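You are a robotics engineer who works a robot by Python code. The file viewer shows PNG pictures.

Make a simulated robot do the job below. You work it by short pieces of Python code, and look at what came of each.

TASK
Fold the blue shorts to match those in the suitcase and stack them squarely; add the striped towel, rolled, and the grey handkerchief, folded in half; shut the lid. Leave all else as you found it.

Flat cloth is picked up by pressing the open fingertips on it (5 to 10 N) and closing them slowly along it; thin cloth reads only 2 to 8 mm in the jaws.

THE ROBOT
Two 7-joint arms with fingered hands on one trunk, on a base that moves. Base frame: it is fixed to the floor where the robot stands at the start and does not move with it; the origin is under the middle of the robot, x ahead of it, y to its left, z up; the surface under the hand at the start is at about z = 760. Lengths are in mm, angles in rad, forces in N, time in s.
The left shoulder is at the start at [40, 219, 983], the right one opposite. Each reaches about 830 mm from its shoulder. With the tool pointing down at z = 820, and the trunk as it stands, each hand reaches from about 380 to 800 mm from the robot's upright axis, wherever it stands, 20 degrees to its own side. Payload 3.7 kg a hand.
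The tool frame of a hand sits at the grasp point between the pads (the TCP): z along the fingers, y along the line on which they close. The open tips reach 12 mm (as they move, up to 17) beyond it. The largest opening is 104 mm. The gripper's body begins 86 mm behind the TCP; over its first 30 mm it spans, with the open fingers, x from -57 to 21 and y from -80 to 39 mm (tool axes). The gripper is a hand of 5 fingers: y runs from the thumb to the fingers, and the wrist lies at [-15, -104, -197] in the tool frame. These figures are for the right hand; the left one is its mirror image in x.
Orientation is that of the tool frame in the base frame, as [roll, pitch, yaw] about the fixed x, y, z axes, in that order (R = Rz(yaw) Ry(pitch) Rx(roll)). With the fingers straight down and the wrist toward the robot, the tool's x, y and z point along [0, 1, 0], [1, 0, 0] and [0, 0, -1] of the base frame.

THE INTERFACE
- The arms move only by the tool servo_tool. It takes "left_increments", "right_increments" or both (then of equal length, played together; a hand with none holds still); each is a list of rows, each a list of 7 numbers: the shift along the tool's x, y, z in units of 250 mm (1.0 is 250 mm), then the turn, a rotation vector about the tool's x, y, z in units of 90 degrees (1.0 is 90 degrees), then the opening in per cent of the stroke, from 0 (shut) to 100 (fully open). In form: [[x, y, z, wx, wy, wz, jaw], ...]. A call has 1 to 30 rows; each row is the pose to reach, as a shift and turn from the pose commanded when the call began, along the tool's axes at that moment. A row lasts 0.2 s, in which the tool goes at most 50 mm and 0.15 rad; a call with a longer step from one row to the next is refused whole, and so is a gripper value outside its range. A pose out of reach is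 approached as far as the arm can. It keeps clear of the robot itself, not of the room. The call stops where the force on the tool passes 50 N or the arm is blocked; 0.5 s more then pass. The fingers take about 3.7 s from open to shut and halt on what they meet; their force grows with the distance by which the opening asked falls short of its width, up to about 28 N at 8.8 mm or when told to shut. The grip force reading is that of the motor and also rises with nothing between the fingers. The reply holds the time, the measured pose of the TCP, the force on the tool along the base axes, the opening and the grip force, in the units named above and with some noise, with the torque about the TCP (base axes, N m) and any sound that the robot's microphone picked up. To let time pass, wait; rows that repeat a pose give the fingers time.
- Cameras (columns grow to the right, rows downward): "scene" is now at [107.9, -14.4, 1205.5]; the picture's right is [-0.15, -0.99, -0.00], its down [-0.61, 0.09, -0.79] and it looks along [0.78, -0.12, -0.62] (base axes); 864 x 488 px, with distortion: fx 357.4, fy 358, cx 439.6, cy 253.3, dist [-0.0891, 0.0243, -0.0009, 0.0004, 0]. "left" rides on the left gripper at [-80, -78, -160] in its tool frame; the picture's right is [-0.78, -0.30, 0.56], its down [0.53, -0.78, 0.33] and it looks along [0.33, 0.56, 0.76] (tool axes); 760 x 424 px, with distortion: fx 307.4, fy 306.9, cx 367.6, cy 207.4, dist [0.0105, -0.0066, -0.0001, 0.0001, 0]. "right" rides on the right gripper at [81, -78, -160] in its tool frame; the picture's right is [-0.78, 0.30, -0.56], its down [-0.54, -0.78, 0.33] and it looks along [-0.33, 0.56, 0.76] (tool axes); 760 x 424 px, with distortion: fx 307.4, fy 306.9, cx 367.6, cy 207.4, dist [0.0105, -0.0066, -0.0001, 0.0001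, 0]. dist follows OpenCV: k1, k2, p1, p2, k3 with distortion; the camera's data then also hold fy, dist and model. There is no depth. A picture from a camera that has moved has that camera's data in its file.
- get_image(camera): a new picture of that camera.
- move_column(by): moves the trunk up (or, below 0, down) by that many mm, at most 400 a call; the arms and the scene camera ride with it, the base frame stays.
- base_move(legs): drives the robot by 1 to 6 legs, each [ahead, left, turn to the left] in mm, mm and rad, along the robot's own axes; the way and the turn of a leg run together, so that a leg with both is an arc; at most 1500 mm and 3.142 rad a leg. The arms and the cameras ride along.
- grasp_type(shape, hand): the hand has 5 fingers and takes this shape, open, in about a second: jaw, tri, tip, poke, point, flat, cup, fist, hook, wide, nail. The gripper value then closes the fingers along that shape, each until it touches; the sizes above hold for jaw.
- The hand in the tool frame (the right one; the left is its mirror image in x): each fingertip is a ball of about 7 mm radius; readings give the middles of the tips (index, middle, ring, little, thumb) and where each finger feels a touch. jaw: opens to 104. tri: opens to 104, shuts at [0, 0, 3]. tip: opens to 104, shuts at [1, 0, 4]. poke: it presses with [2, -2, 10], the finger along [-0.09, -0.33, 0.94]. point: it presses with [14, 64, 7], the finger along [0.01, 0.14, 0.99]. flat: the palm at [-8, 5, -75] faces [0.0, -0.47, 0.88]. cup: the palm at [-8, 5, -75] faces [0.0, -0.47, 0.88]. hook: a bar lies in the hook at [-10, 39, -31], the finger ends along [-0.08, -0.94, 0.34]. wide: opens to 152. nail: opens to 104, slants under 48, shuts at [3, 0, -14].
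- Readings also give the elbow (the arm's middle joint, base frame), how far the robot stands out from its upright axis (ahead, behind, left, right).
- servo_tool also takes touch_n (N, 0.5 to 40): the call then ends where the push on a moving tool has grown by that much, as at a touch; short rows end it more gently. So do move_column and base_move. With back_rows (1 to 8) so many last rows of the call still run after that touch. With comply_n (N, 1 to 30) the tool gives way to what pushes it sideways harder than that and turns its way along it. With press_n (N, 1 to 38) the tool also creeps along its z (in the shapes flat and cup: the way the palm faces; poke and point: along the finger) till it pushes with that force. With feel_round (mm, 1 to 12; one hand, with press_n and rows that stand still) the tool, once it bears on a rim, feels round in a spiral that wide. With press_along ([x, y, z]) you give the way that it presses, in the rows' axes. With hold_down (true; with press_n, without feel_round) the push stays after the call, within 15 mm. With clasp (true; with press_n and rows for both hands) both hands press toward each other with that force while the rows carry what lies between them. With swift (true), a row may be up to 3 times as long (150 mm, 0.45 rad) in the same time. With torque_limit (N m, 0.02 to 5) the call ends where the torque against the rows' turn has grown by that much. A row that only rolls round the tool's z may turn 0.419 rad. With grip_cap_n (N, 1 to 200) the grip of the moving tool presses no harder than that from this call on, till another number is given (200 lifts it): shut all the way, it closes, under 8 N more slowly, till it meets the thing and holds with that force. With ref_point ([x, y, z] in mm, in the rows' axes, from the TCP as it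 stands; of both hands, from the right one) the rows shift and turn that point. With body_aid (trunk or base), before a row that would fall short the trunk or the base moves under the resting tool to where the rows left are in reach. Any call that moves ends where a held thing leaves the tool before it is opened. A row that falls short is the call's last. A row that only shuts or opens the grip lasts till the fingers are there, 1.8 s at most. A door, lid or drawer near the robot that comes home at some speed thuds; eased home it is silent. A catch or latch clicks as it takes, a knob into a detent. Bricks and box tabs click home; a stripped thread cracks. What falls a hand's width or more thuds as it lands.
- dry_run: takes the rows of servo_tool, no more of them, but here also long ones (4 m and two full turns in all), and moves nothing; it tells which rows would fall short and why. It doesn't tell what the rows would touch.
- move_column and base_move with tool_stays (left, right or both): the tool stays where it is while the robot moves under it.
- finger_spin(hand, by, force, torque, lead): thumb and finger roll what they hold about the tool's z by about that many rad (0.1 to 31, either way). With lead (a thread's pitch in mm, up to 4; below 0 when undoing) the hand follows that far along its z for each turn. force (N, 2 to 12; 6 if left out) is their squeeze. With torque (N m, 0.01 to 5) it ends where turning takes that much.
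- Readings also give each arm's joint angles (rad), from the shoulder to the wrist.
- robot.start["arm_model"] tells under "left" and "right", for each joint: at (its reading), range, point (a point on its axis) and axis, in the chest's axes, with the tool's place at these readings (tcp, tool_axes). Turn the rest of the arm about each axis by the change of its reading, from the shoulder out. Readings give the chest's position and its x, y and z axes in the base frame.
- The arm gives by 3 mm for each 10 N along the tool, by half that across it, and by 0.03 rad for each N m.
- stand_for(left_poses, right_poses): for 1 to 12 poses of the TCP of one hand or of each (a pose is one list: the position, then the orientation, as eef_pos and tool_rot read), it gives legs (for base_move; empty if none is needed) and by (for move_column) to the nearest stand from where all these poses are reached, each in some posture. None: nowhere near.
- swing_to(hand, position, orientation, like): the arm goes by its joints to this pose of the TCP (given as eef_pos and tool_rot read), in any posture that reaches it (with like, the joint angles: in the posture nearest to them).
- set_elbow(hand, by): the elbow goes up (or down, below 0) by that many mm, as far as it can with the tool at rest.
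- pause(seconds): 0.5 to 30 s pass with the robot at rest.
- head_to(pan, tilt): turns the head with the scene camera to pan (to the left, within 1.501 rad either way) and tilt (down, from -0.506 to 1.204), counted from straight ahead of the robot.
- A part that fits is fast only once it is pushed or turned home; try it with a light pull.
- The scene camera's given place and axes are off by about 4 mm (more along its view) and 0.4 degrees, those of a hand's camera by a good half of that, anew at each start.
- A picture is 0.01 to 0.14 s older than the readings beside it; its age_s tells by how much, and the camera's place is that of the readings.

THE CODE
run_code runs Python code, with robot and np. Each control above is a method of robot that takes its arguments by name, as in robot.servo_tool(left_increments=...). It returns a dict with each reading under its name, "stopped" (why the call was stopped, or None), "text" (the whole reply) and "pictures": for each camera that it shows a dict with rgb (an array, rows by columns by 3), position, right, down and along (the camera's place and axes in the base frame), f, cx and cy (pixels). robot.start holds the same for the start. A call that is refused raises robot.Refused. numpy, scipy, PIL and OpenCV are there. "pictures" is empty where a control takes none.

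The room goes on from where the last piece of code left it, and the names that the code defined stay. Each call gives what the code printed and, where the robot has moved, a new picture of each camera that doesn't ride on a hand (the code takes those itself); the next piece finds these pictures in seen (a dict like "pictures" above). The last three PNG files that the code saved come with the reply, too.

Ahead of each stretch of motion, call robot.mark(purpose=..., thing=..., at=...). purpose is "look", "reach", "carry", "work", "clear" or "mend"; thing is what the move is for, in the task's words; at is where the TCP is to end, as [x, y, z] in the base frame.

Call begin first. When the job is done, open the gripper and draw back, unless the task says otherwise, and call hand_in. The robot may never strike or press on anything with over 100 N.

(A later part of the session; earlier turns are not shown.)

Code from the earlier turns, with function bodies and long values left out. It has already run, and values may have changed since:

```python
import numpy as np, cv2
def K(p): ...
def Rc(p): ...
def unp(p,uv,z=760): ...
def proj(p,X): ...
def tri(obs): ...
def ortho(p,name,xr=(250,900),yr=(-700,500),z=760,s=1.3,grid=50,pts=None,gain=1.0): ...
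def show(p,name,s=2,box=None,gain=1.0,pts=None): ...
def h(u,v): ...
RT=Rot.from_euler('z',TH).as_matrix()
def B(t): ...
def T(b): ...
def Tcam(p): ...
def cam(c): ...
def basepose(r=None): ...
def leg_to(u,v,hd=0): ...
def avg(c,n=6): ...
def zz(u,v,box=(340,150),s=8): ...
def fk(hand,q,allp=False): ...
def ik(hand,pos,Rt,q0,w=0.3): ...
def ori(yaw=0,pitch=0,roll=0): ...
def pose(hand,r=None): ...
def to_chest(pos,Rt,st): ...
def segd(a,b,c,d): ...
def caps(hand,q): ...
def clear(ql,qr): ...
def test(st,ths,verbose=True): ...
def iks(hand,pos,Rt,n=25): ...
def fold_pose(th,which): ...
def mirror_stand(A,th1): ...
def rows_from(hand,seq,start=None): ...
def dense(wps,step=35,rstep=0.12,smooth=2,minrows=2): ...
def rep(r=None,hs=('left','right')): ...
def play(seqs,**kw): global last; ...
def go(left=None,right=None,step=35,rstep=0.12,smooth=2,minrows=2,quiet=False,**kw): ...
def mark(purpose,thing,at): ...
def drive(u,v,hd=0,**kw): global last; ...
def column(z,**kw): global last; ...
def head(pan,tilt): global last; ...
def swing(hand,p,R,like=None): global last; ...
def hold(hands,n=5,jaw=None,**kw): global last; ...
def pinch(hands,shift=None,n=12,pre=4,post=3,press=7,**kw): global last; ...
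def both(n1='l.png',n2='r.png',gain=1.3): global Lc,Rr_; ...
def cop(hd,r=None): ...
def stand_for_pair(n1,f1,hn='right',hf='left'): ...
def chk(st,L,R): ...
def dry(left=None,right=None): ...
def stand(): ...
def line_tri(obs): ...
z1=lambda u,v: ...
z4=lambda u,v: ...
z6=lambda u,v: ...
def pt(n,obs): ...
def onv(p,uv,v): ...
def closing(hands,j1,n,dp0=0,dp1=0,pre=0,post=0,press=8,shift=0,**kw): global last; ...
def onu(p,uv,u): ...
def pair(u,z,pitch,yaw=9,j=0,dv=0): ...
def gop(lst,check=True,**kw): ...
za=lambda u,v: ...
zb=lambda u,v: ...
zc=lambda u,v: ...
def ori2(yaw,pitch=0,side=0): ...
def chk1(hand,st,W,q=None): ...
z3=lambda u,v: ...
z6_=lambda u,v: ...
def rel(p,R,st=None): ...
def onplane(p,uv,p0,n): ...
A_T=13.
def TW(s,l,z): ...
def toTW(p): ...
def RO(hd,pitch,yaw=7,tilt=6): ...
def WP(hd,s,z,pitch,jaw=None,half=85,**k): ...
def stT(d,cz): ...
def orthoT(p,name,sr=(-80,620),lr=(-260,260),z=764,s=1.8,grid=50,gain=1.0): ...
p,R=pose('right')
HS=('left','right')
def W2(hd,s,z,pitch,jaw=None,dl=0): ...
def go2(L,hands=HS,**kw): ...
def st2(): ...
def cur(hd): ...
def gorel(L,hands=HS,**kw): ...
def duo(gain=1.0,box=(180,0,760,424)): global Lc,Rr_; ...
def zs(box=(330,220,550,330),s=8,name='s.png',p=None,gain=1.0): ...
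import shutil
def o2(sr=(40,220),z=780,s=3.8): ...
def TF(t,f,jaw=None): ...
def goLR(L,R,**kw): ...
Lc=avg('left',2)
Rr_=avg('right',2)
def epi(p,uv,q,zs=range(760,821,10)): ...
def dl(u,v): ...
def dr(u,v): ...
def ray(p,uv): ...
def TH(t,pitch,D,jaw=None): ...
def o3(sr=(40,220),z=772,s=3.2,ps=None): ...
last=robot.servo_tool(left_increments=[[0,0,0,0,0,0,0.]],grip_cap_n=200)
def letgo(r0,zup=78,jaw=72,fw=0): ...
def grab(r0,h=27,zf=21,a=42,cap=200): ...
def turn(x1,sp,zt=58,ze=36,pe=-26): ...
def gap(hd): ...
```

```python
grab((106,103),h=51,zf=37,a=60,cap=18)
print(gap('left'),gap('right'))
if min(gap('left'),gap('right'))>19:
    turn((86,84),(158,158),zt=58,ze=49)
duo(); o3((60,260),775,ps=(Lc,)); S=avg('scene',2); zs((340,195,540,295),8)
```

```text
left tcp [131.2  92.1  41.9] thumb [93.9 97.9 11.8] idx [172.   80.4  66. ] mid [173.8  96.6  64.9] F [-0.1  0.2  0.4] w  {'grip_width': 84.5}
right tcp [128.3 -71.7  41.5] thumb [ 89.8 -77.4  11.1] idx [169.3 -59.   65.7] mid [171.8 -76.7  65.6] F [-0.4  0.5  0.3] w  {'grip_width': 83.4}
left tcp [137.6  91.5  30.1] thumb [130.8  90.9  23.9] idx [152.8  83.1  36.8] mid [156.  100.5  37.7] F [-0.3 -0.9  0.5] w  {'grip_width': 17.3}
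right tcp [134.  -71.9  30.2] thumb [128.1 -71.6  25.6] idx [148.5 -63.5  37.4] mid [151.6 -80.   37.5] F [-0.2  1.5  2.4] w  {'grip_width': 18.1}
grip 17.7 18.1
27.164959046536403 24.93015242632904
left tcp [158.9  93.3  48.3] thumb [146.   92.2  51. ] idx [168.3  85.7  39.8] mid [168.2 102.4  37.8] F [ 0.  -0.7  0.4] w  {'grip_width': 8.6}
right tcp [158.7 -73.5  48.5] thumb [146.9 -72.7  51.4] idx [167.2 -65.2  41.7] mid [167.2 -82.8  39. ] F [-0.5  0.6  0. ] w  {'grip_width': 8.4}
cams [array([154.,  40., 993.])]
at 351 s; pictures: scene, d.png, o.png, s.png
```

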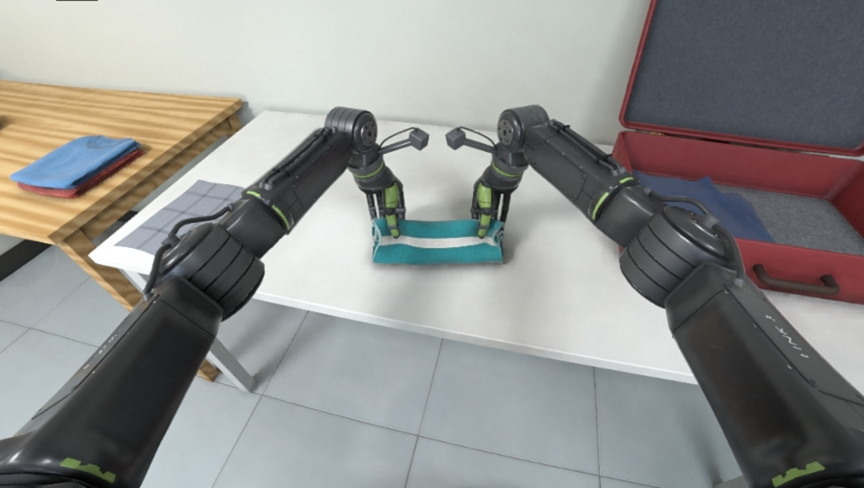

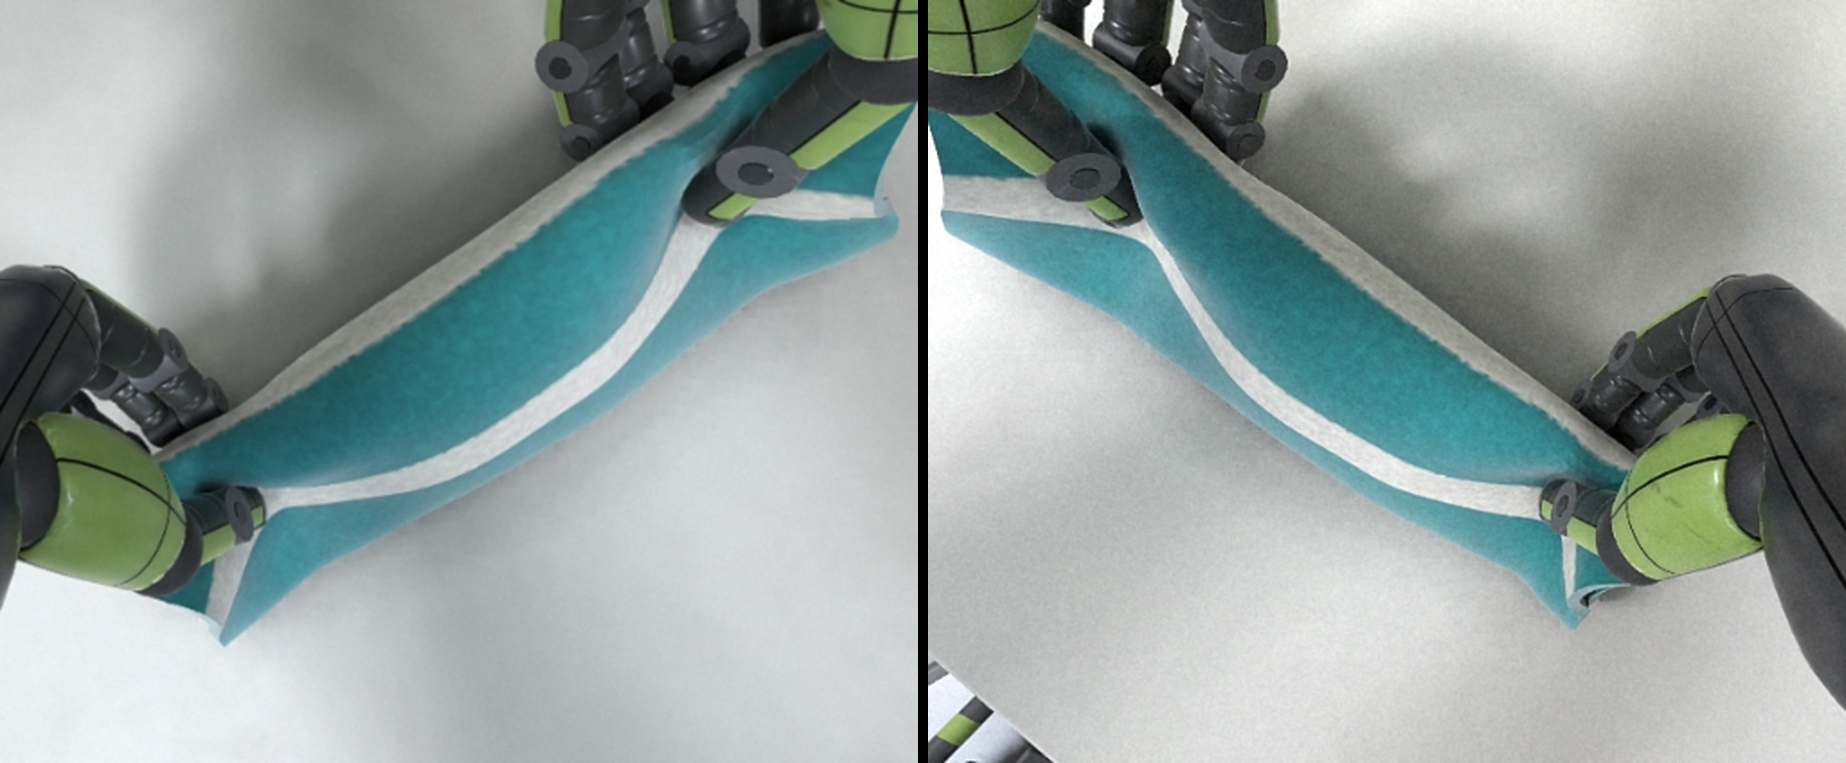

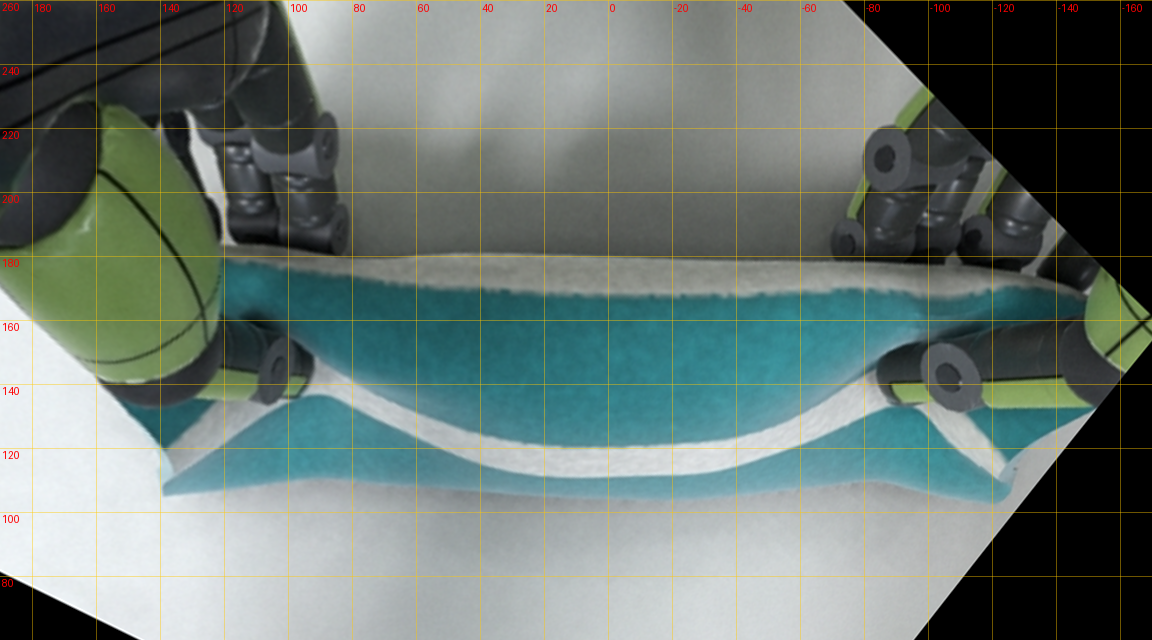

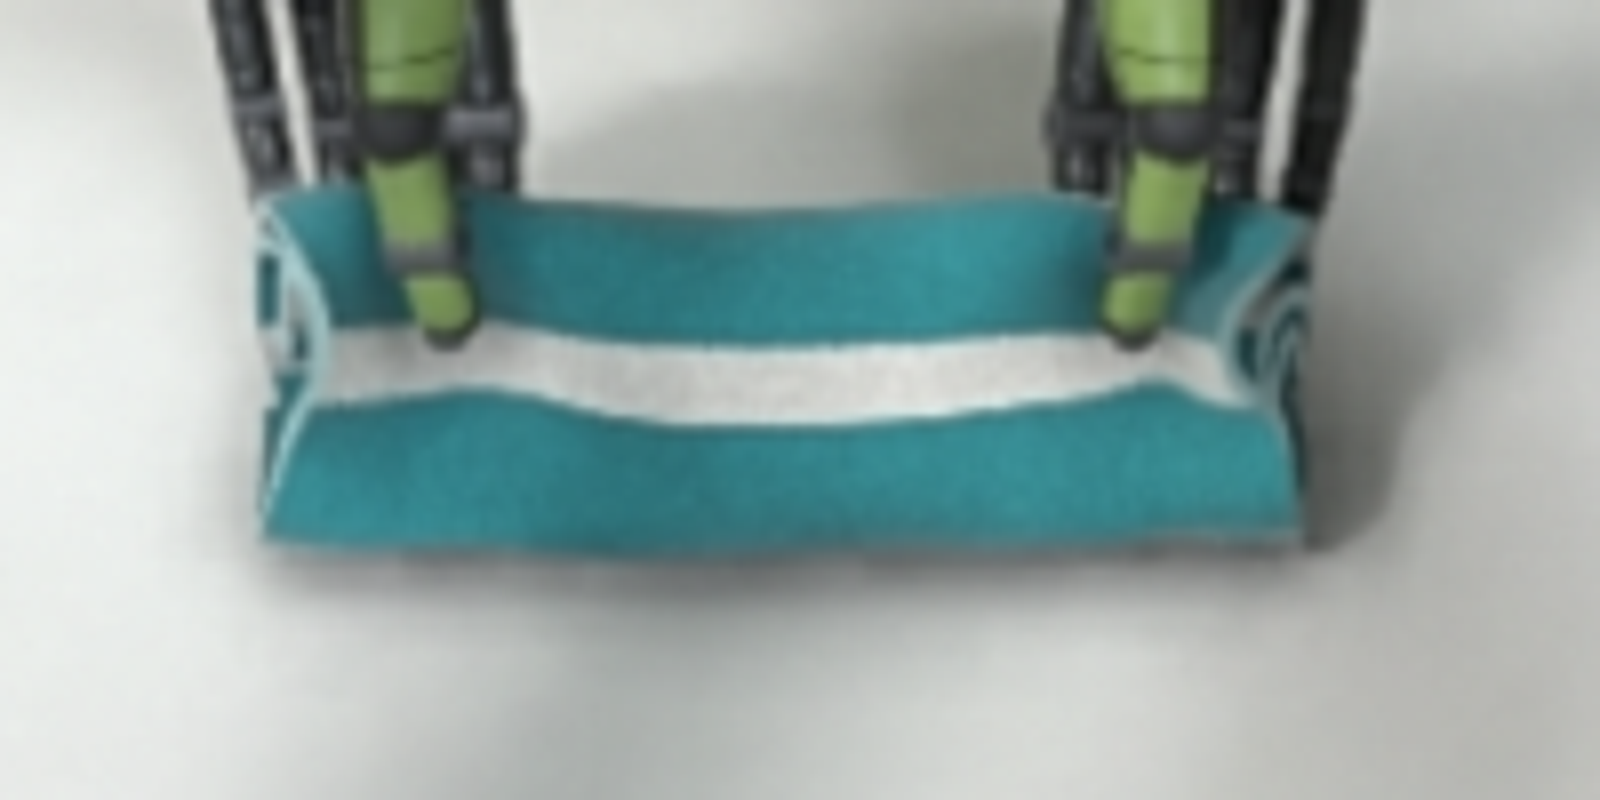

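```python
for st in ((160,-680,0,1075),(160,-680,0,1150),(150,-700,13,1150),(150,-640,0,1150)):
    print(st); chk1('right',st,[((733,-900,975),ori(80,0)),((733,-900,860),ori(90,0)),((733,-925,800),ori(90,-8))])
c={hd:cur(hd) for hd in HS}
def path(c): return [(c[0]+4,c[2]-2,-22,0,1),(c[0]+13,c[2]-2,-12,28,1),(c[0]+17,c[2]+12,0,52,1),(c[0]+10,88,8,70,0)]
L=[W2('left',*x) for x in path(c['left'])]+[(TW(130,230,900),ori(A_T-10,5),80),(TW(60,330,930),ori(A_T-15,5),80)]
R=[W2('right',*x) for x in path(c['right'])]+[(TW(152,-30,865),ori(A_T+3,6),90),(TW(150,14,860),ori(A_T,5),100)]
mark('clear','striped towel',R[3][0])
go(left=L[:4],right=R[:4],step=10,rstep=0.08,smooth=1,grip_cap_n=200,quiet=True)
mark('reach','striped towel',R[-1][0])
go(left=L[4:],right=R[4:],step=38,smooth=1,quiet=True); st2()
S=avg('scene',3); zs((340,195,540,295),8); both(); o3((60,260),780,ps=(Rr_,S),s=2.8)
```

```text
(160, -680, 0, 1075)
err 0.0 [ 573. -220. -100.] q [ 1.42  0.59 -0.83  1.03  1.66 -1.7  -0.94] elbow [ 310. -382.  -27.] wrist [ 570. -326.   97.]
err 0.0 [ 573. -220. -215.] q [ 1.24  0.56 -0.86  0.96  1.65 -1.63 -1.24] elbow [ 305. -374.  -77.] wrist [ 588. -324.  -18.]
err 0.0 [ 573. -245. -275.] q [ 1.19  0.56 -0.94  0.94  1.55 -1.56 -1.3 ] elbow [ 300. -373.  -92.] wrist [ 588. -321.  -65.]
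(160, -680, 0, 1150)
err 0.0 [ 573. -220. -175.] q [ 1.27  0.62 -0.85  1.09  1.65 -1.58 -1.  ] elbow [ 297. -390.  -66.] wrist [ 570. -326.   22.]
err 0.0 [ 573. -220. -290.] q [ 1.13  0.54 -0.89  0.9   1.64 -1.52 -1.36] elbow [ 298. -367. -107.] wrist [ 588. -325.  -93.]
err 0.0 [ 573. -245. -350.] q [ 1.1   0.51 -0.97  0.81  1.54 -1.45 -1.43] elbow [ 298. -358. -118.] wrist [ 588. -321. -140.]
(150, -700, 13, 1150)
err 0.0 [ 523.07 -326.02 -175.  ] q [ 1.13  0.96 -0.78  1.34  1.73 -1.51 -0.88] elbow [ 220. -470.  -68.] wrist [ 496. -428.   22.]
err 0.0 [ 523.07 -326.02 -290.  ] q [ 0.96  0.88 -0.82  1.18  1.73 -1.42 -1.23] elbow [ 222. -453. -109.] wrist [ 514. -431.  -93.]
err 0.0 [ 517.44 -350.38 -350.  ] q [ 0.93  0.85 -0.89  1.11  1.62 -1.37 -1.28] elbow [ 223. -447. -121.] wrist [ 515. -428. -140.]
(150, -640, 0, 1150)
err 0.0 [ 583. -260. -175.] q [ 1.3   0.63 -0.84  0.95  1.65 -1.63 -1.13] elbow [ 298. -392.  -57.] wrist [ 580. -366.   22.]
err 0.0 [ 583. -260. -290.] q [ 1.18  0.53 -0.88  0.71  1.64 -1.57 -1.5 ] elbow [ 305. -364.  -94.] wrist [ 598. -365.  -93.]
err 0.0 [ 583. -285. -350.] q [ 1.15  0.49 -0.95  0.61  1.54 -1.48 -1.59] elbow [ 307. -352. -106.] wrist [ 598. -361. -140.]
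left tcp [ 60.3 330.9 173.4] thumb [ 12.9 343.  166.7] idx [105.8 312.6 173.2] mid [110.8 328.7 173.8] F [ 0.  -0.3  0.2] w  {'grip_width': 81.3}
right tcp [149.7  15.5 100.7] thumb [89.5 15.  93.3] idx [208.3  21.6 103.5] mid [210.2   4.3 101.3] F [ 0.   0.  -0.1] w  {'grip_width': 98.0}
cams [array([  58.,   97., 1012.]), array([-364.,    5., 1289.])]
at 357 s; pictures: scene, l.png, r.png, o.png
```

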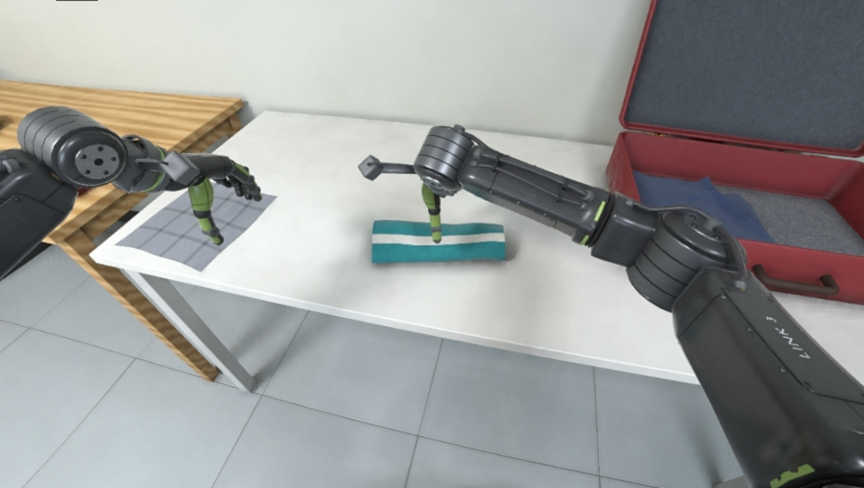

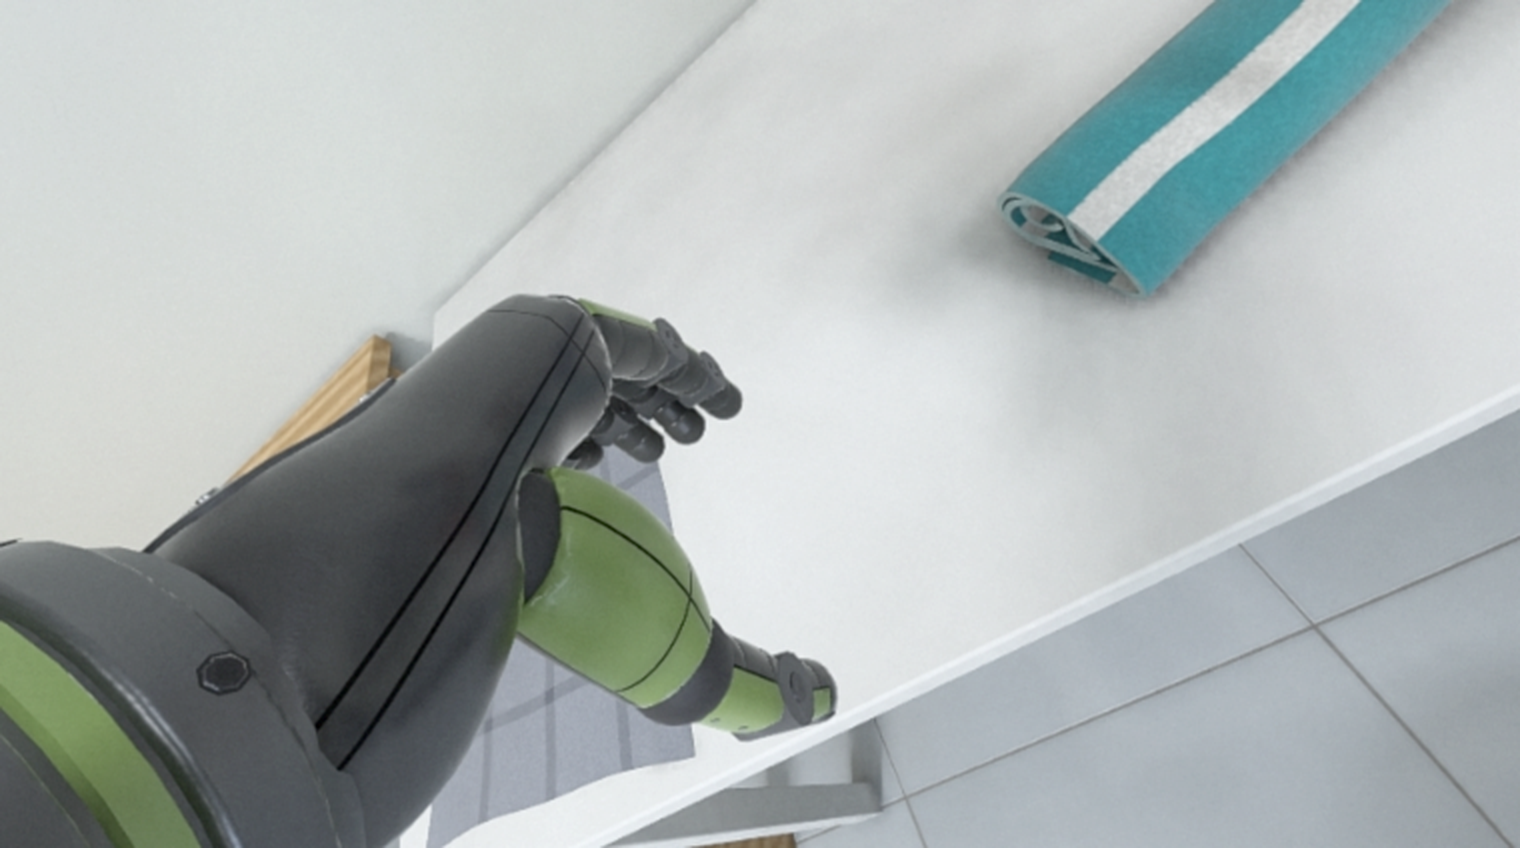

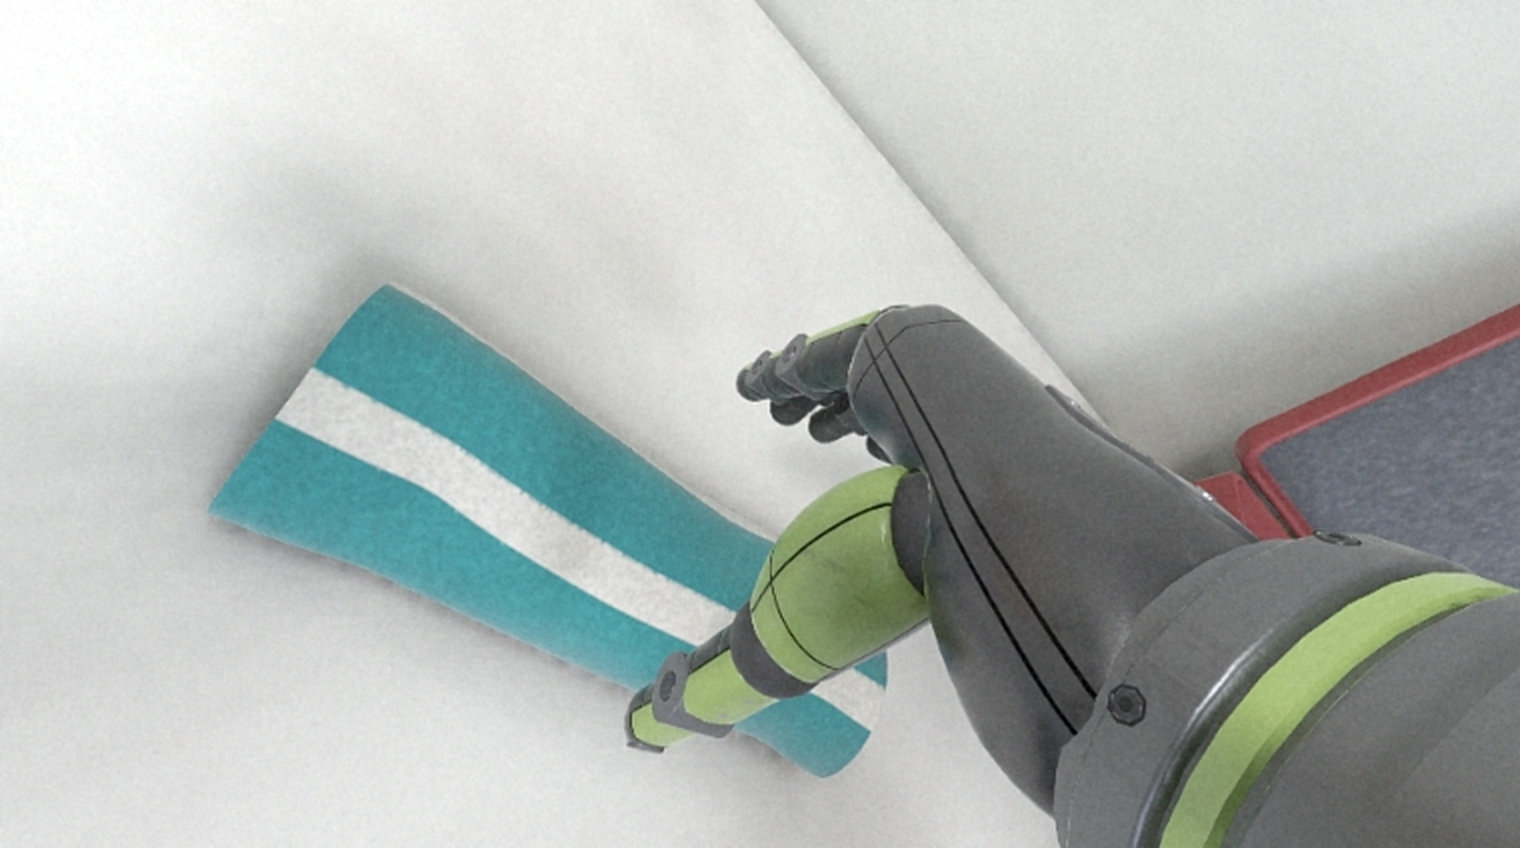

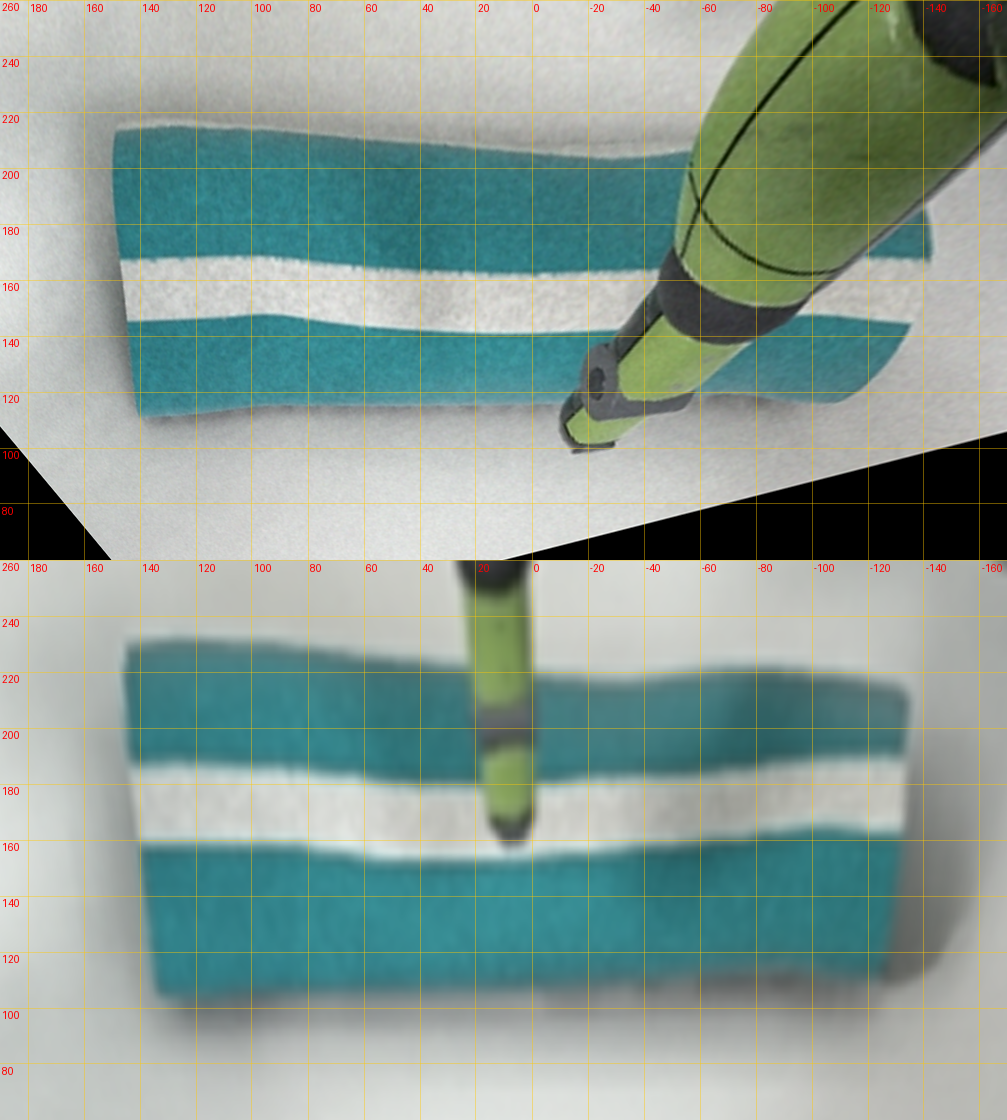

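```python
Rg=ori(A_T,3)
mark('reach','striped towel',TW(156,14,781))
go(right=[(TW(156,14,800),Rg,100),(TW(156,14,781),Rg,96)],step=20,smooth=1,quiet=True)
go(right=[(TW(156,14,780),Rg,18),(TW(156,14,780),Rg,18)],minrows=14,smooth=0,quiet=True,grip_cap_n=10); st2(); print(gap('right'),last['right_finger_force'])
both()
```

```text
left tcp [ 60.4 329.9 173.1] thumb [ 13.  342.  166.4] idx [105.9 311.5 172.9] mid [111.  327.6 173.5] F [-0.  -0.2  0.3] w  {'grip_width': 81.3}
right tcp [155.7  13.7  20.9] thumb [140.6  14.9  19. ] idx [175.2  19.   18.7] mid [176.1   2.8  18. ] F [-0.1  0.2  1.1] w  {'grip_width': 27.5}
35.27651485053477 9.8
at 362 s; pictures: scene, l.png, r.png
```

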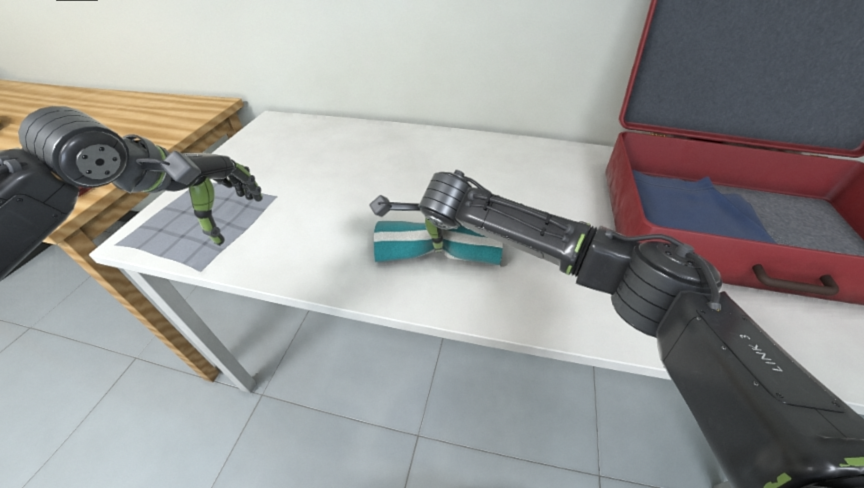

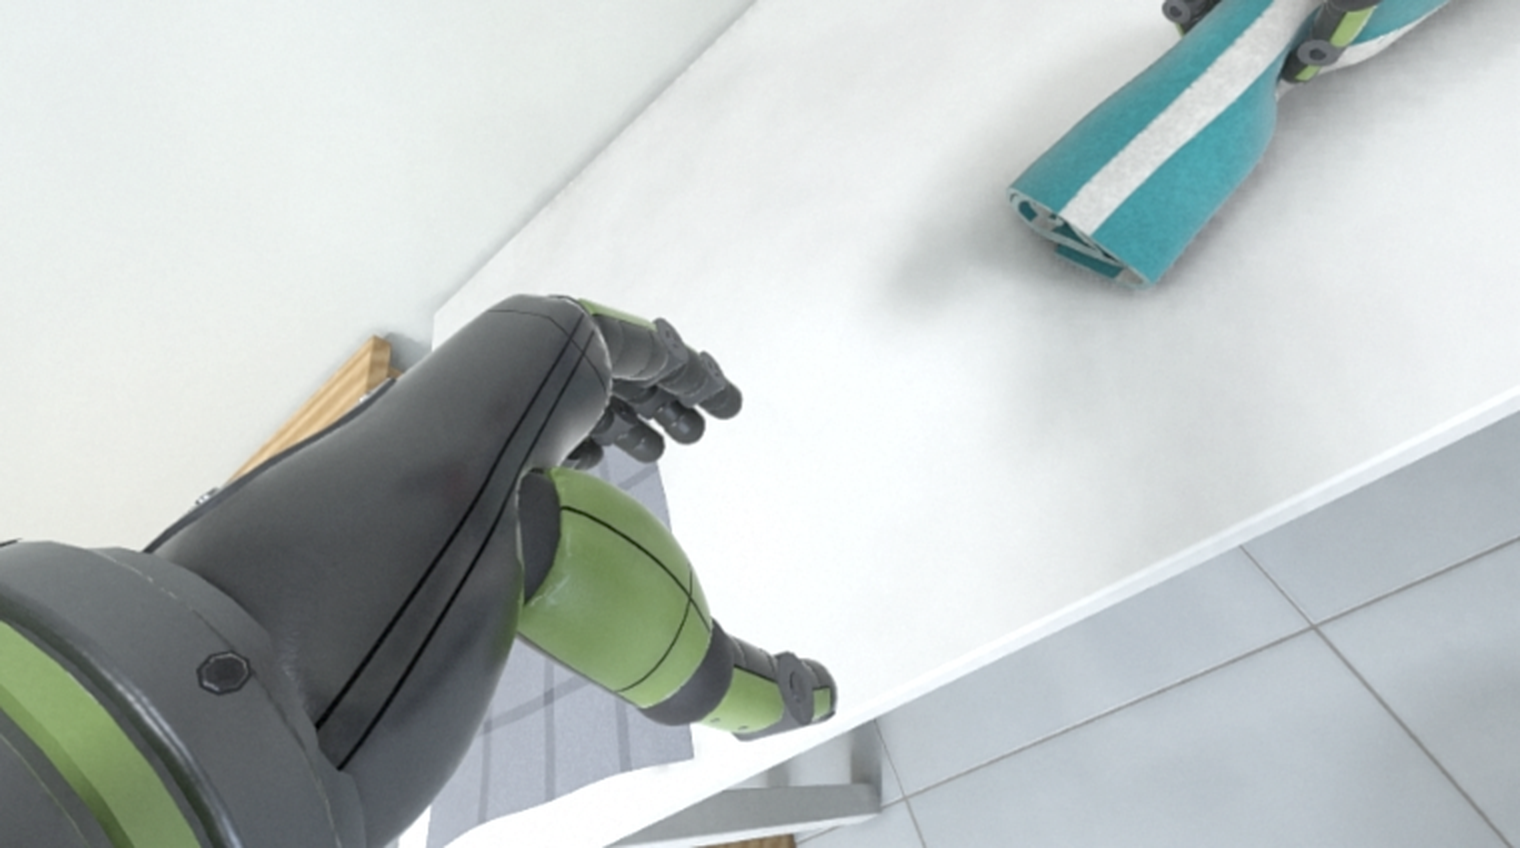

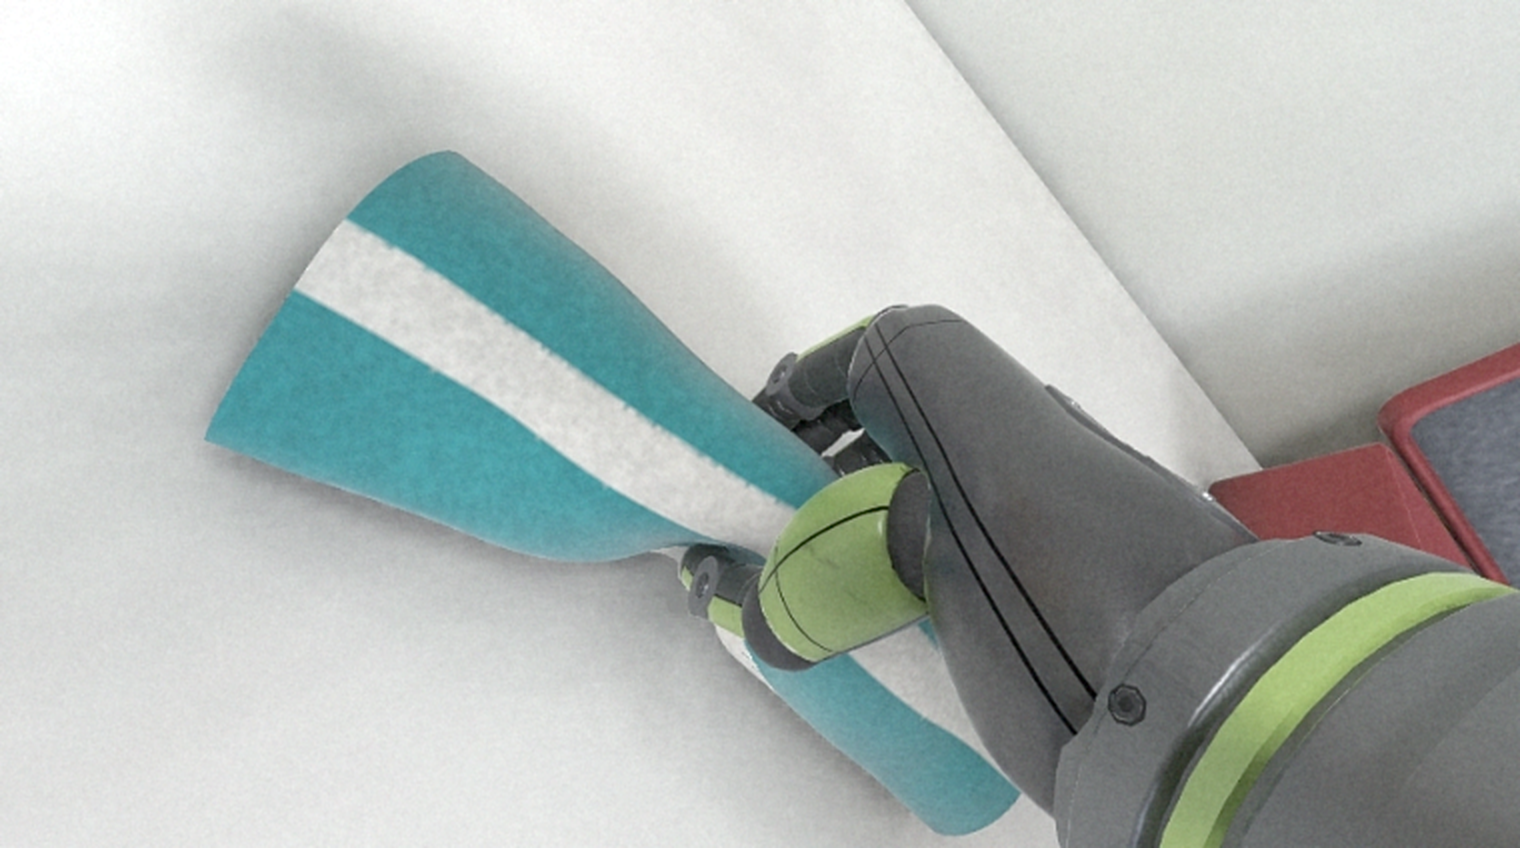

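```python
mark('carry','striped towel',(733,-915,800))
go(right=[(TW(156,14,800),Rg,8),(TW(150,10,880),ori(A_T+5,3),8)],step=20,smooth=1,quiet=True); st2(); print(gap('right'),last['right_finger_force'])
both()
```

```text
left tcp [ 60.6 329.8 173.3] thumb [ 13.2 341.9 166.6] idx [106.2 311.4 173.1] mid [111.2 327.5 173.7] F [-0.2 -0.2  0.3] w  {'grip_width': 81.3}
right tcp [150.1  10.  120.2] thumb [135.7  11.1 116.5] idx [167.5  17.1 116.5] mid [168.3   0.4 115.8] F [-0.1  0.1 -1.1] w  {'grip_width': 21.3}
32.337632875645056 9.7
at 364 s; pictures: scene, l.png, r.png
```

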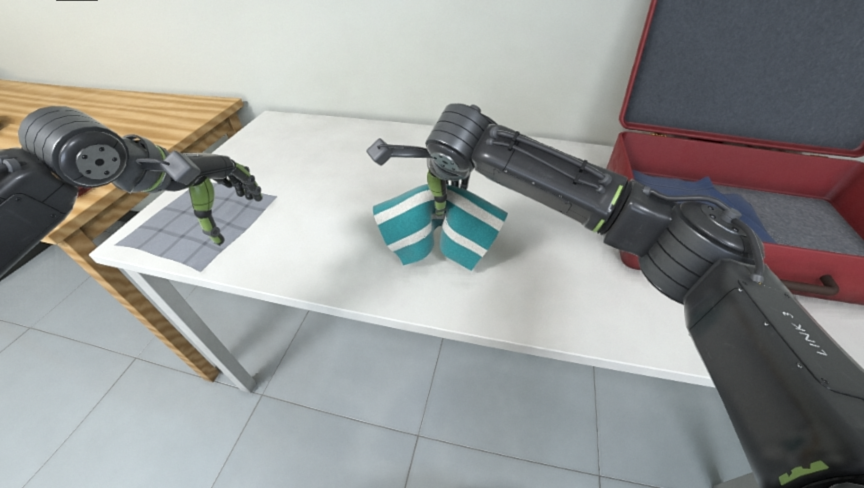

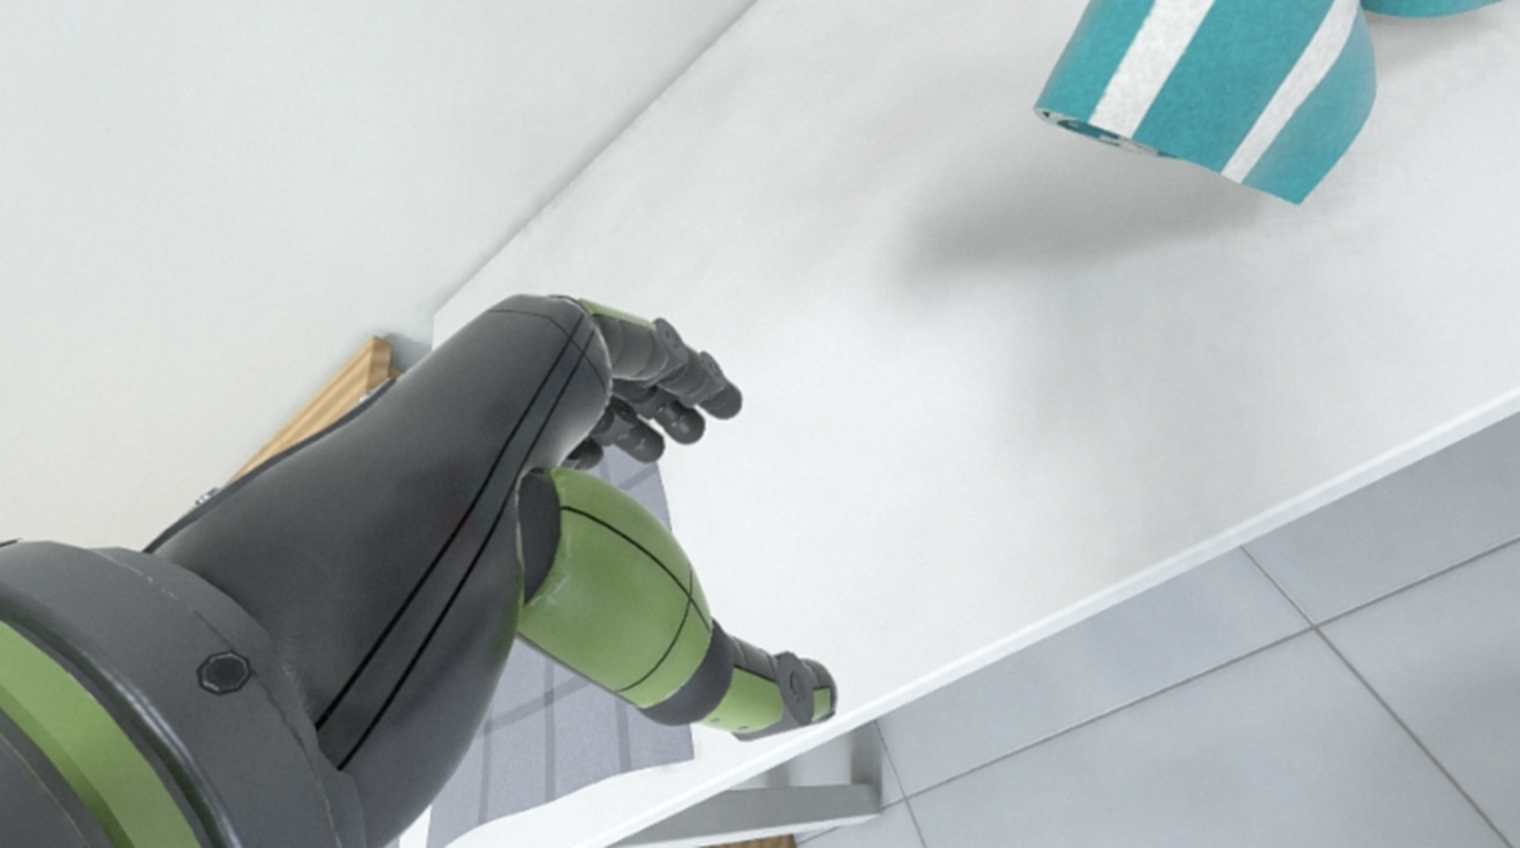

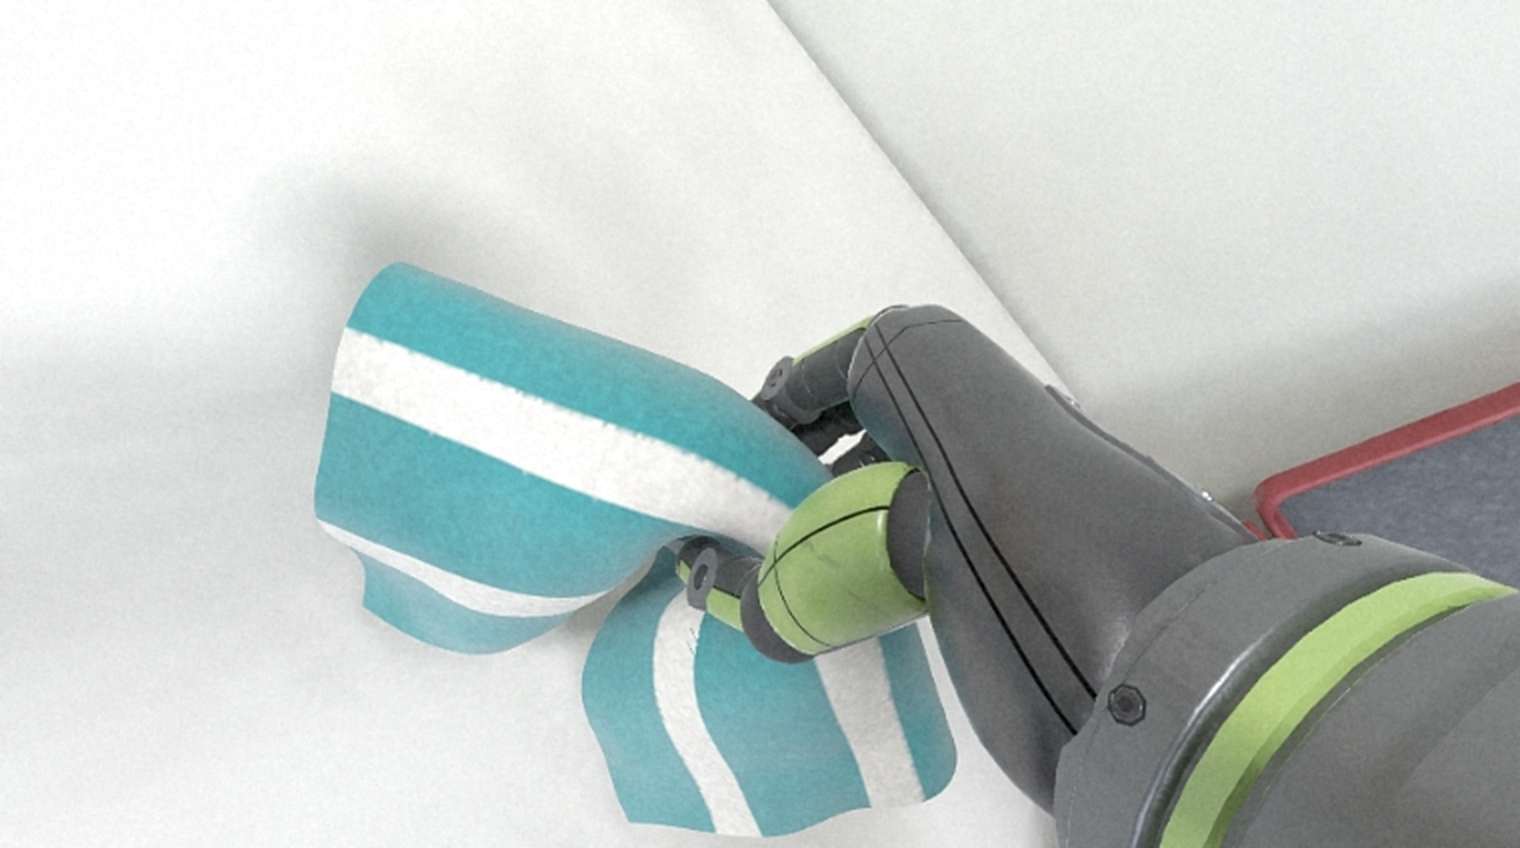

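```python
S=avg('scene',3); zs((360,170,530,280),8)
for nm,o in (('tailL',[(S,(404,266)),(Lc,h(1299,204)),(Rr_,h(364,605))]),('tailR',[(S,(472,271)),(Rr_,h(630,822))]),('stripeL',[(S,(375,215)),(Lc,h(1092,124)),(Rr_,h(345,328))])):
    X,e=tri(o); print(nm,toTW(X),np.round(e,1))
print(toTW(pose('right')[0]))
```

```text
tailL [ 96.96  75.08 772.2 ] [6.  9.  7.2]
tailR [ 82.41 -55.31 774.82] [5.6 5.6]
stripeL [141.1  125.28 862.46] [6.5 6.7 3.8]
[150.13   9.95 879.6 ]
at 366 s; pictures: s.png
```

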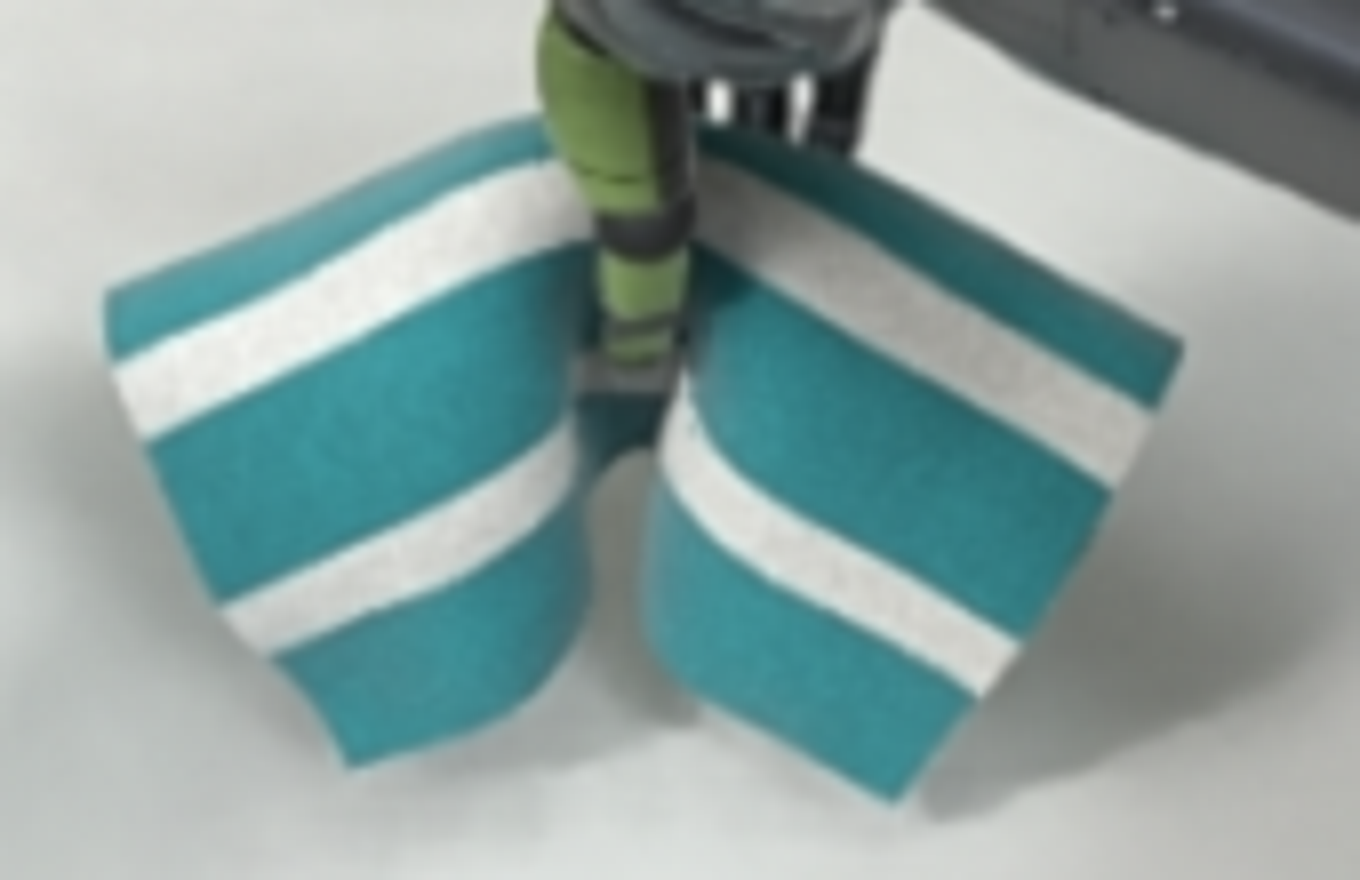

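```python
stB=(160,-685,0,1170)
chk1('right',stB,[((730,-850,1020),ori(88,0)),((730,-860,885),ori(90,0)),((730,-960,795),ori(90,-5))])
mark('carry','striped towel',(730,-860,1020))
st=stand(); print(st)
p,R,_=rel((570,-165,925-st[3]),ori(88,2))
go(right=[(p,R,8)],step=25,rstep=0.11)
column(1170)
drive(stB[0],stB[1],0)
head(-0.2,0.8)
rep(); S=avg('scene',2); show(S,'s.png',2); show(cam('right'),'r.png',2)
```

```text
err 0.0 [ 570. -165. -150.] q [ 1.49  0.58 -1.22  1.06  1.92 -1.48 -1.05] elbow [ 315. -375.  -15.] wrist [ 581. -270.   47.]
err 0.0 [ 570. -175. -285.] q [ 1.27  0.56 -1.26  0.98  1.89 -1.33 -1.27] elbow [ 306. -371.  -76.] wrist [ 585. -279.  -88.]
err 0.0 [ 570. -275. -375.] q [ 1.17  0.55 -1.27  0.66  1.87 -1.34 -1.61] elbow [ 299. -368. -102.] wrist [ 585. -362. -170.]
Traceback (most recent call last):
  File "code112", line 5, in <module>
    st=stand(); print(st)
  File "code31", line 3, in stand
    u,v,hd=basepose(); return (u,v,np.degrees(hd),last['chest position'][2])
           ~~~~~~~~^^
  File "code4", line 17, in basepose
    x,y,hd=r['robot x, y, heading']; t=T([x,y,0]); return t[0],t[1],hd-TH
                                                                    ~~^~~
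TypeError: unsupported operand type(s) for -: 'float' and 'function'
at 366 s; pictures: none, as the robot has not moved
```

```python
THB=TH; TH=float(np.arctan2(RT[1,0],RT[0,0])); print(np.degrees(TH)); st=stand(); print(st)
assert abs(st[2]-12.7)<1.5
p,R,_=rel((570,-165,925-st[3]),ori(88,2))
go(right=[(p,R,8)],step=25,rstep=0.11)
column(1170)
drive(stB[0],stB[1],0)
head(-0.2,0.8)
rep(); S=avg('scene',2); show(S,'s.png',2); show(cam('right'),'r.png',2)
```

```text
-19.5
(np.float64(-86.84782823010991), np.float64(-240.0598773883577), np.float64(12.681802237943202), 1076.9)
right p [ 505.63 -276.58  925.1 ] z [  -1.    4. -100.] y [-19.  98.   4.] F [-0.17  0.47 -0.9 ] w 18.1 gf 9.9 elb [ 302. -537. 1038.] q [ 1.39  0.56 -1.03  1.08  1.82 -1.54 -1.04]
right joints allow a turn about the tool's z of: [3.84, -0.698]
chest [ -83.94 -238.39 1168.1 ] None
base 163.2 -686.7 0.1 None
left p [ 687.8  -351.25 1023.9 ] z [   8.   -2. -100.] y [ 97. -24.   8.] F [-0.22 -0.29  0.6 ] w 81.3 gf 0.1 elb [ 325. -176. 1126.] q [ 1.15  1.19 -0.89  1.83  1.26 -1.19  0.33]
right p [ 734.17 -846.48 1018.7 ] z [   0.    4. -100.] y [  2. 100.   4.] F [ 0.03  0.22 -0.9 ] w 16.7 gf 9.8 elb [  479. -1058.  1134.] q [ 1.41  0.57 -1.06  1.07  1.84 -1.54 -1.04]
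at 376 s; pictures: scene, s.png, r.png
```

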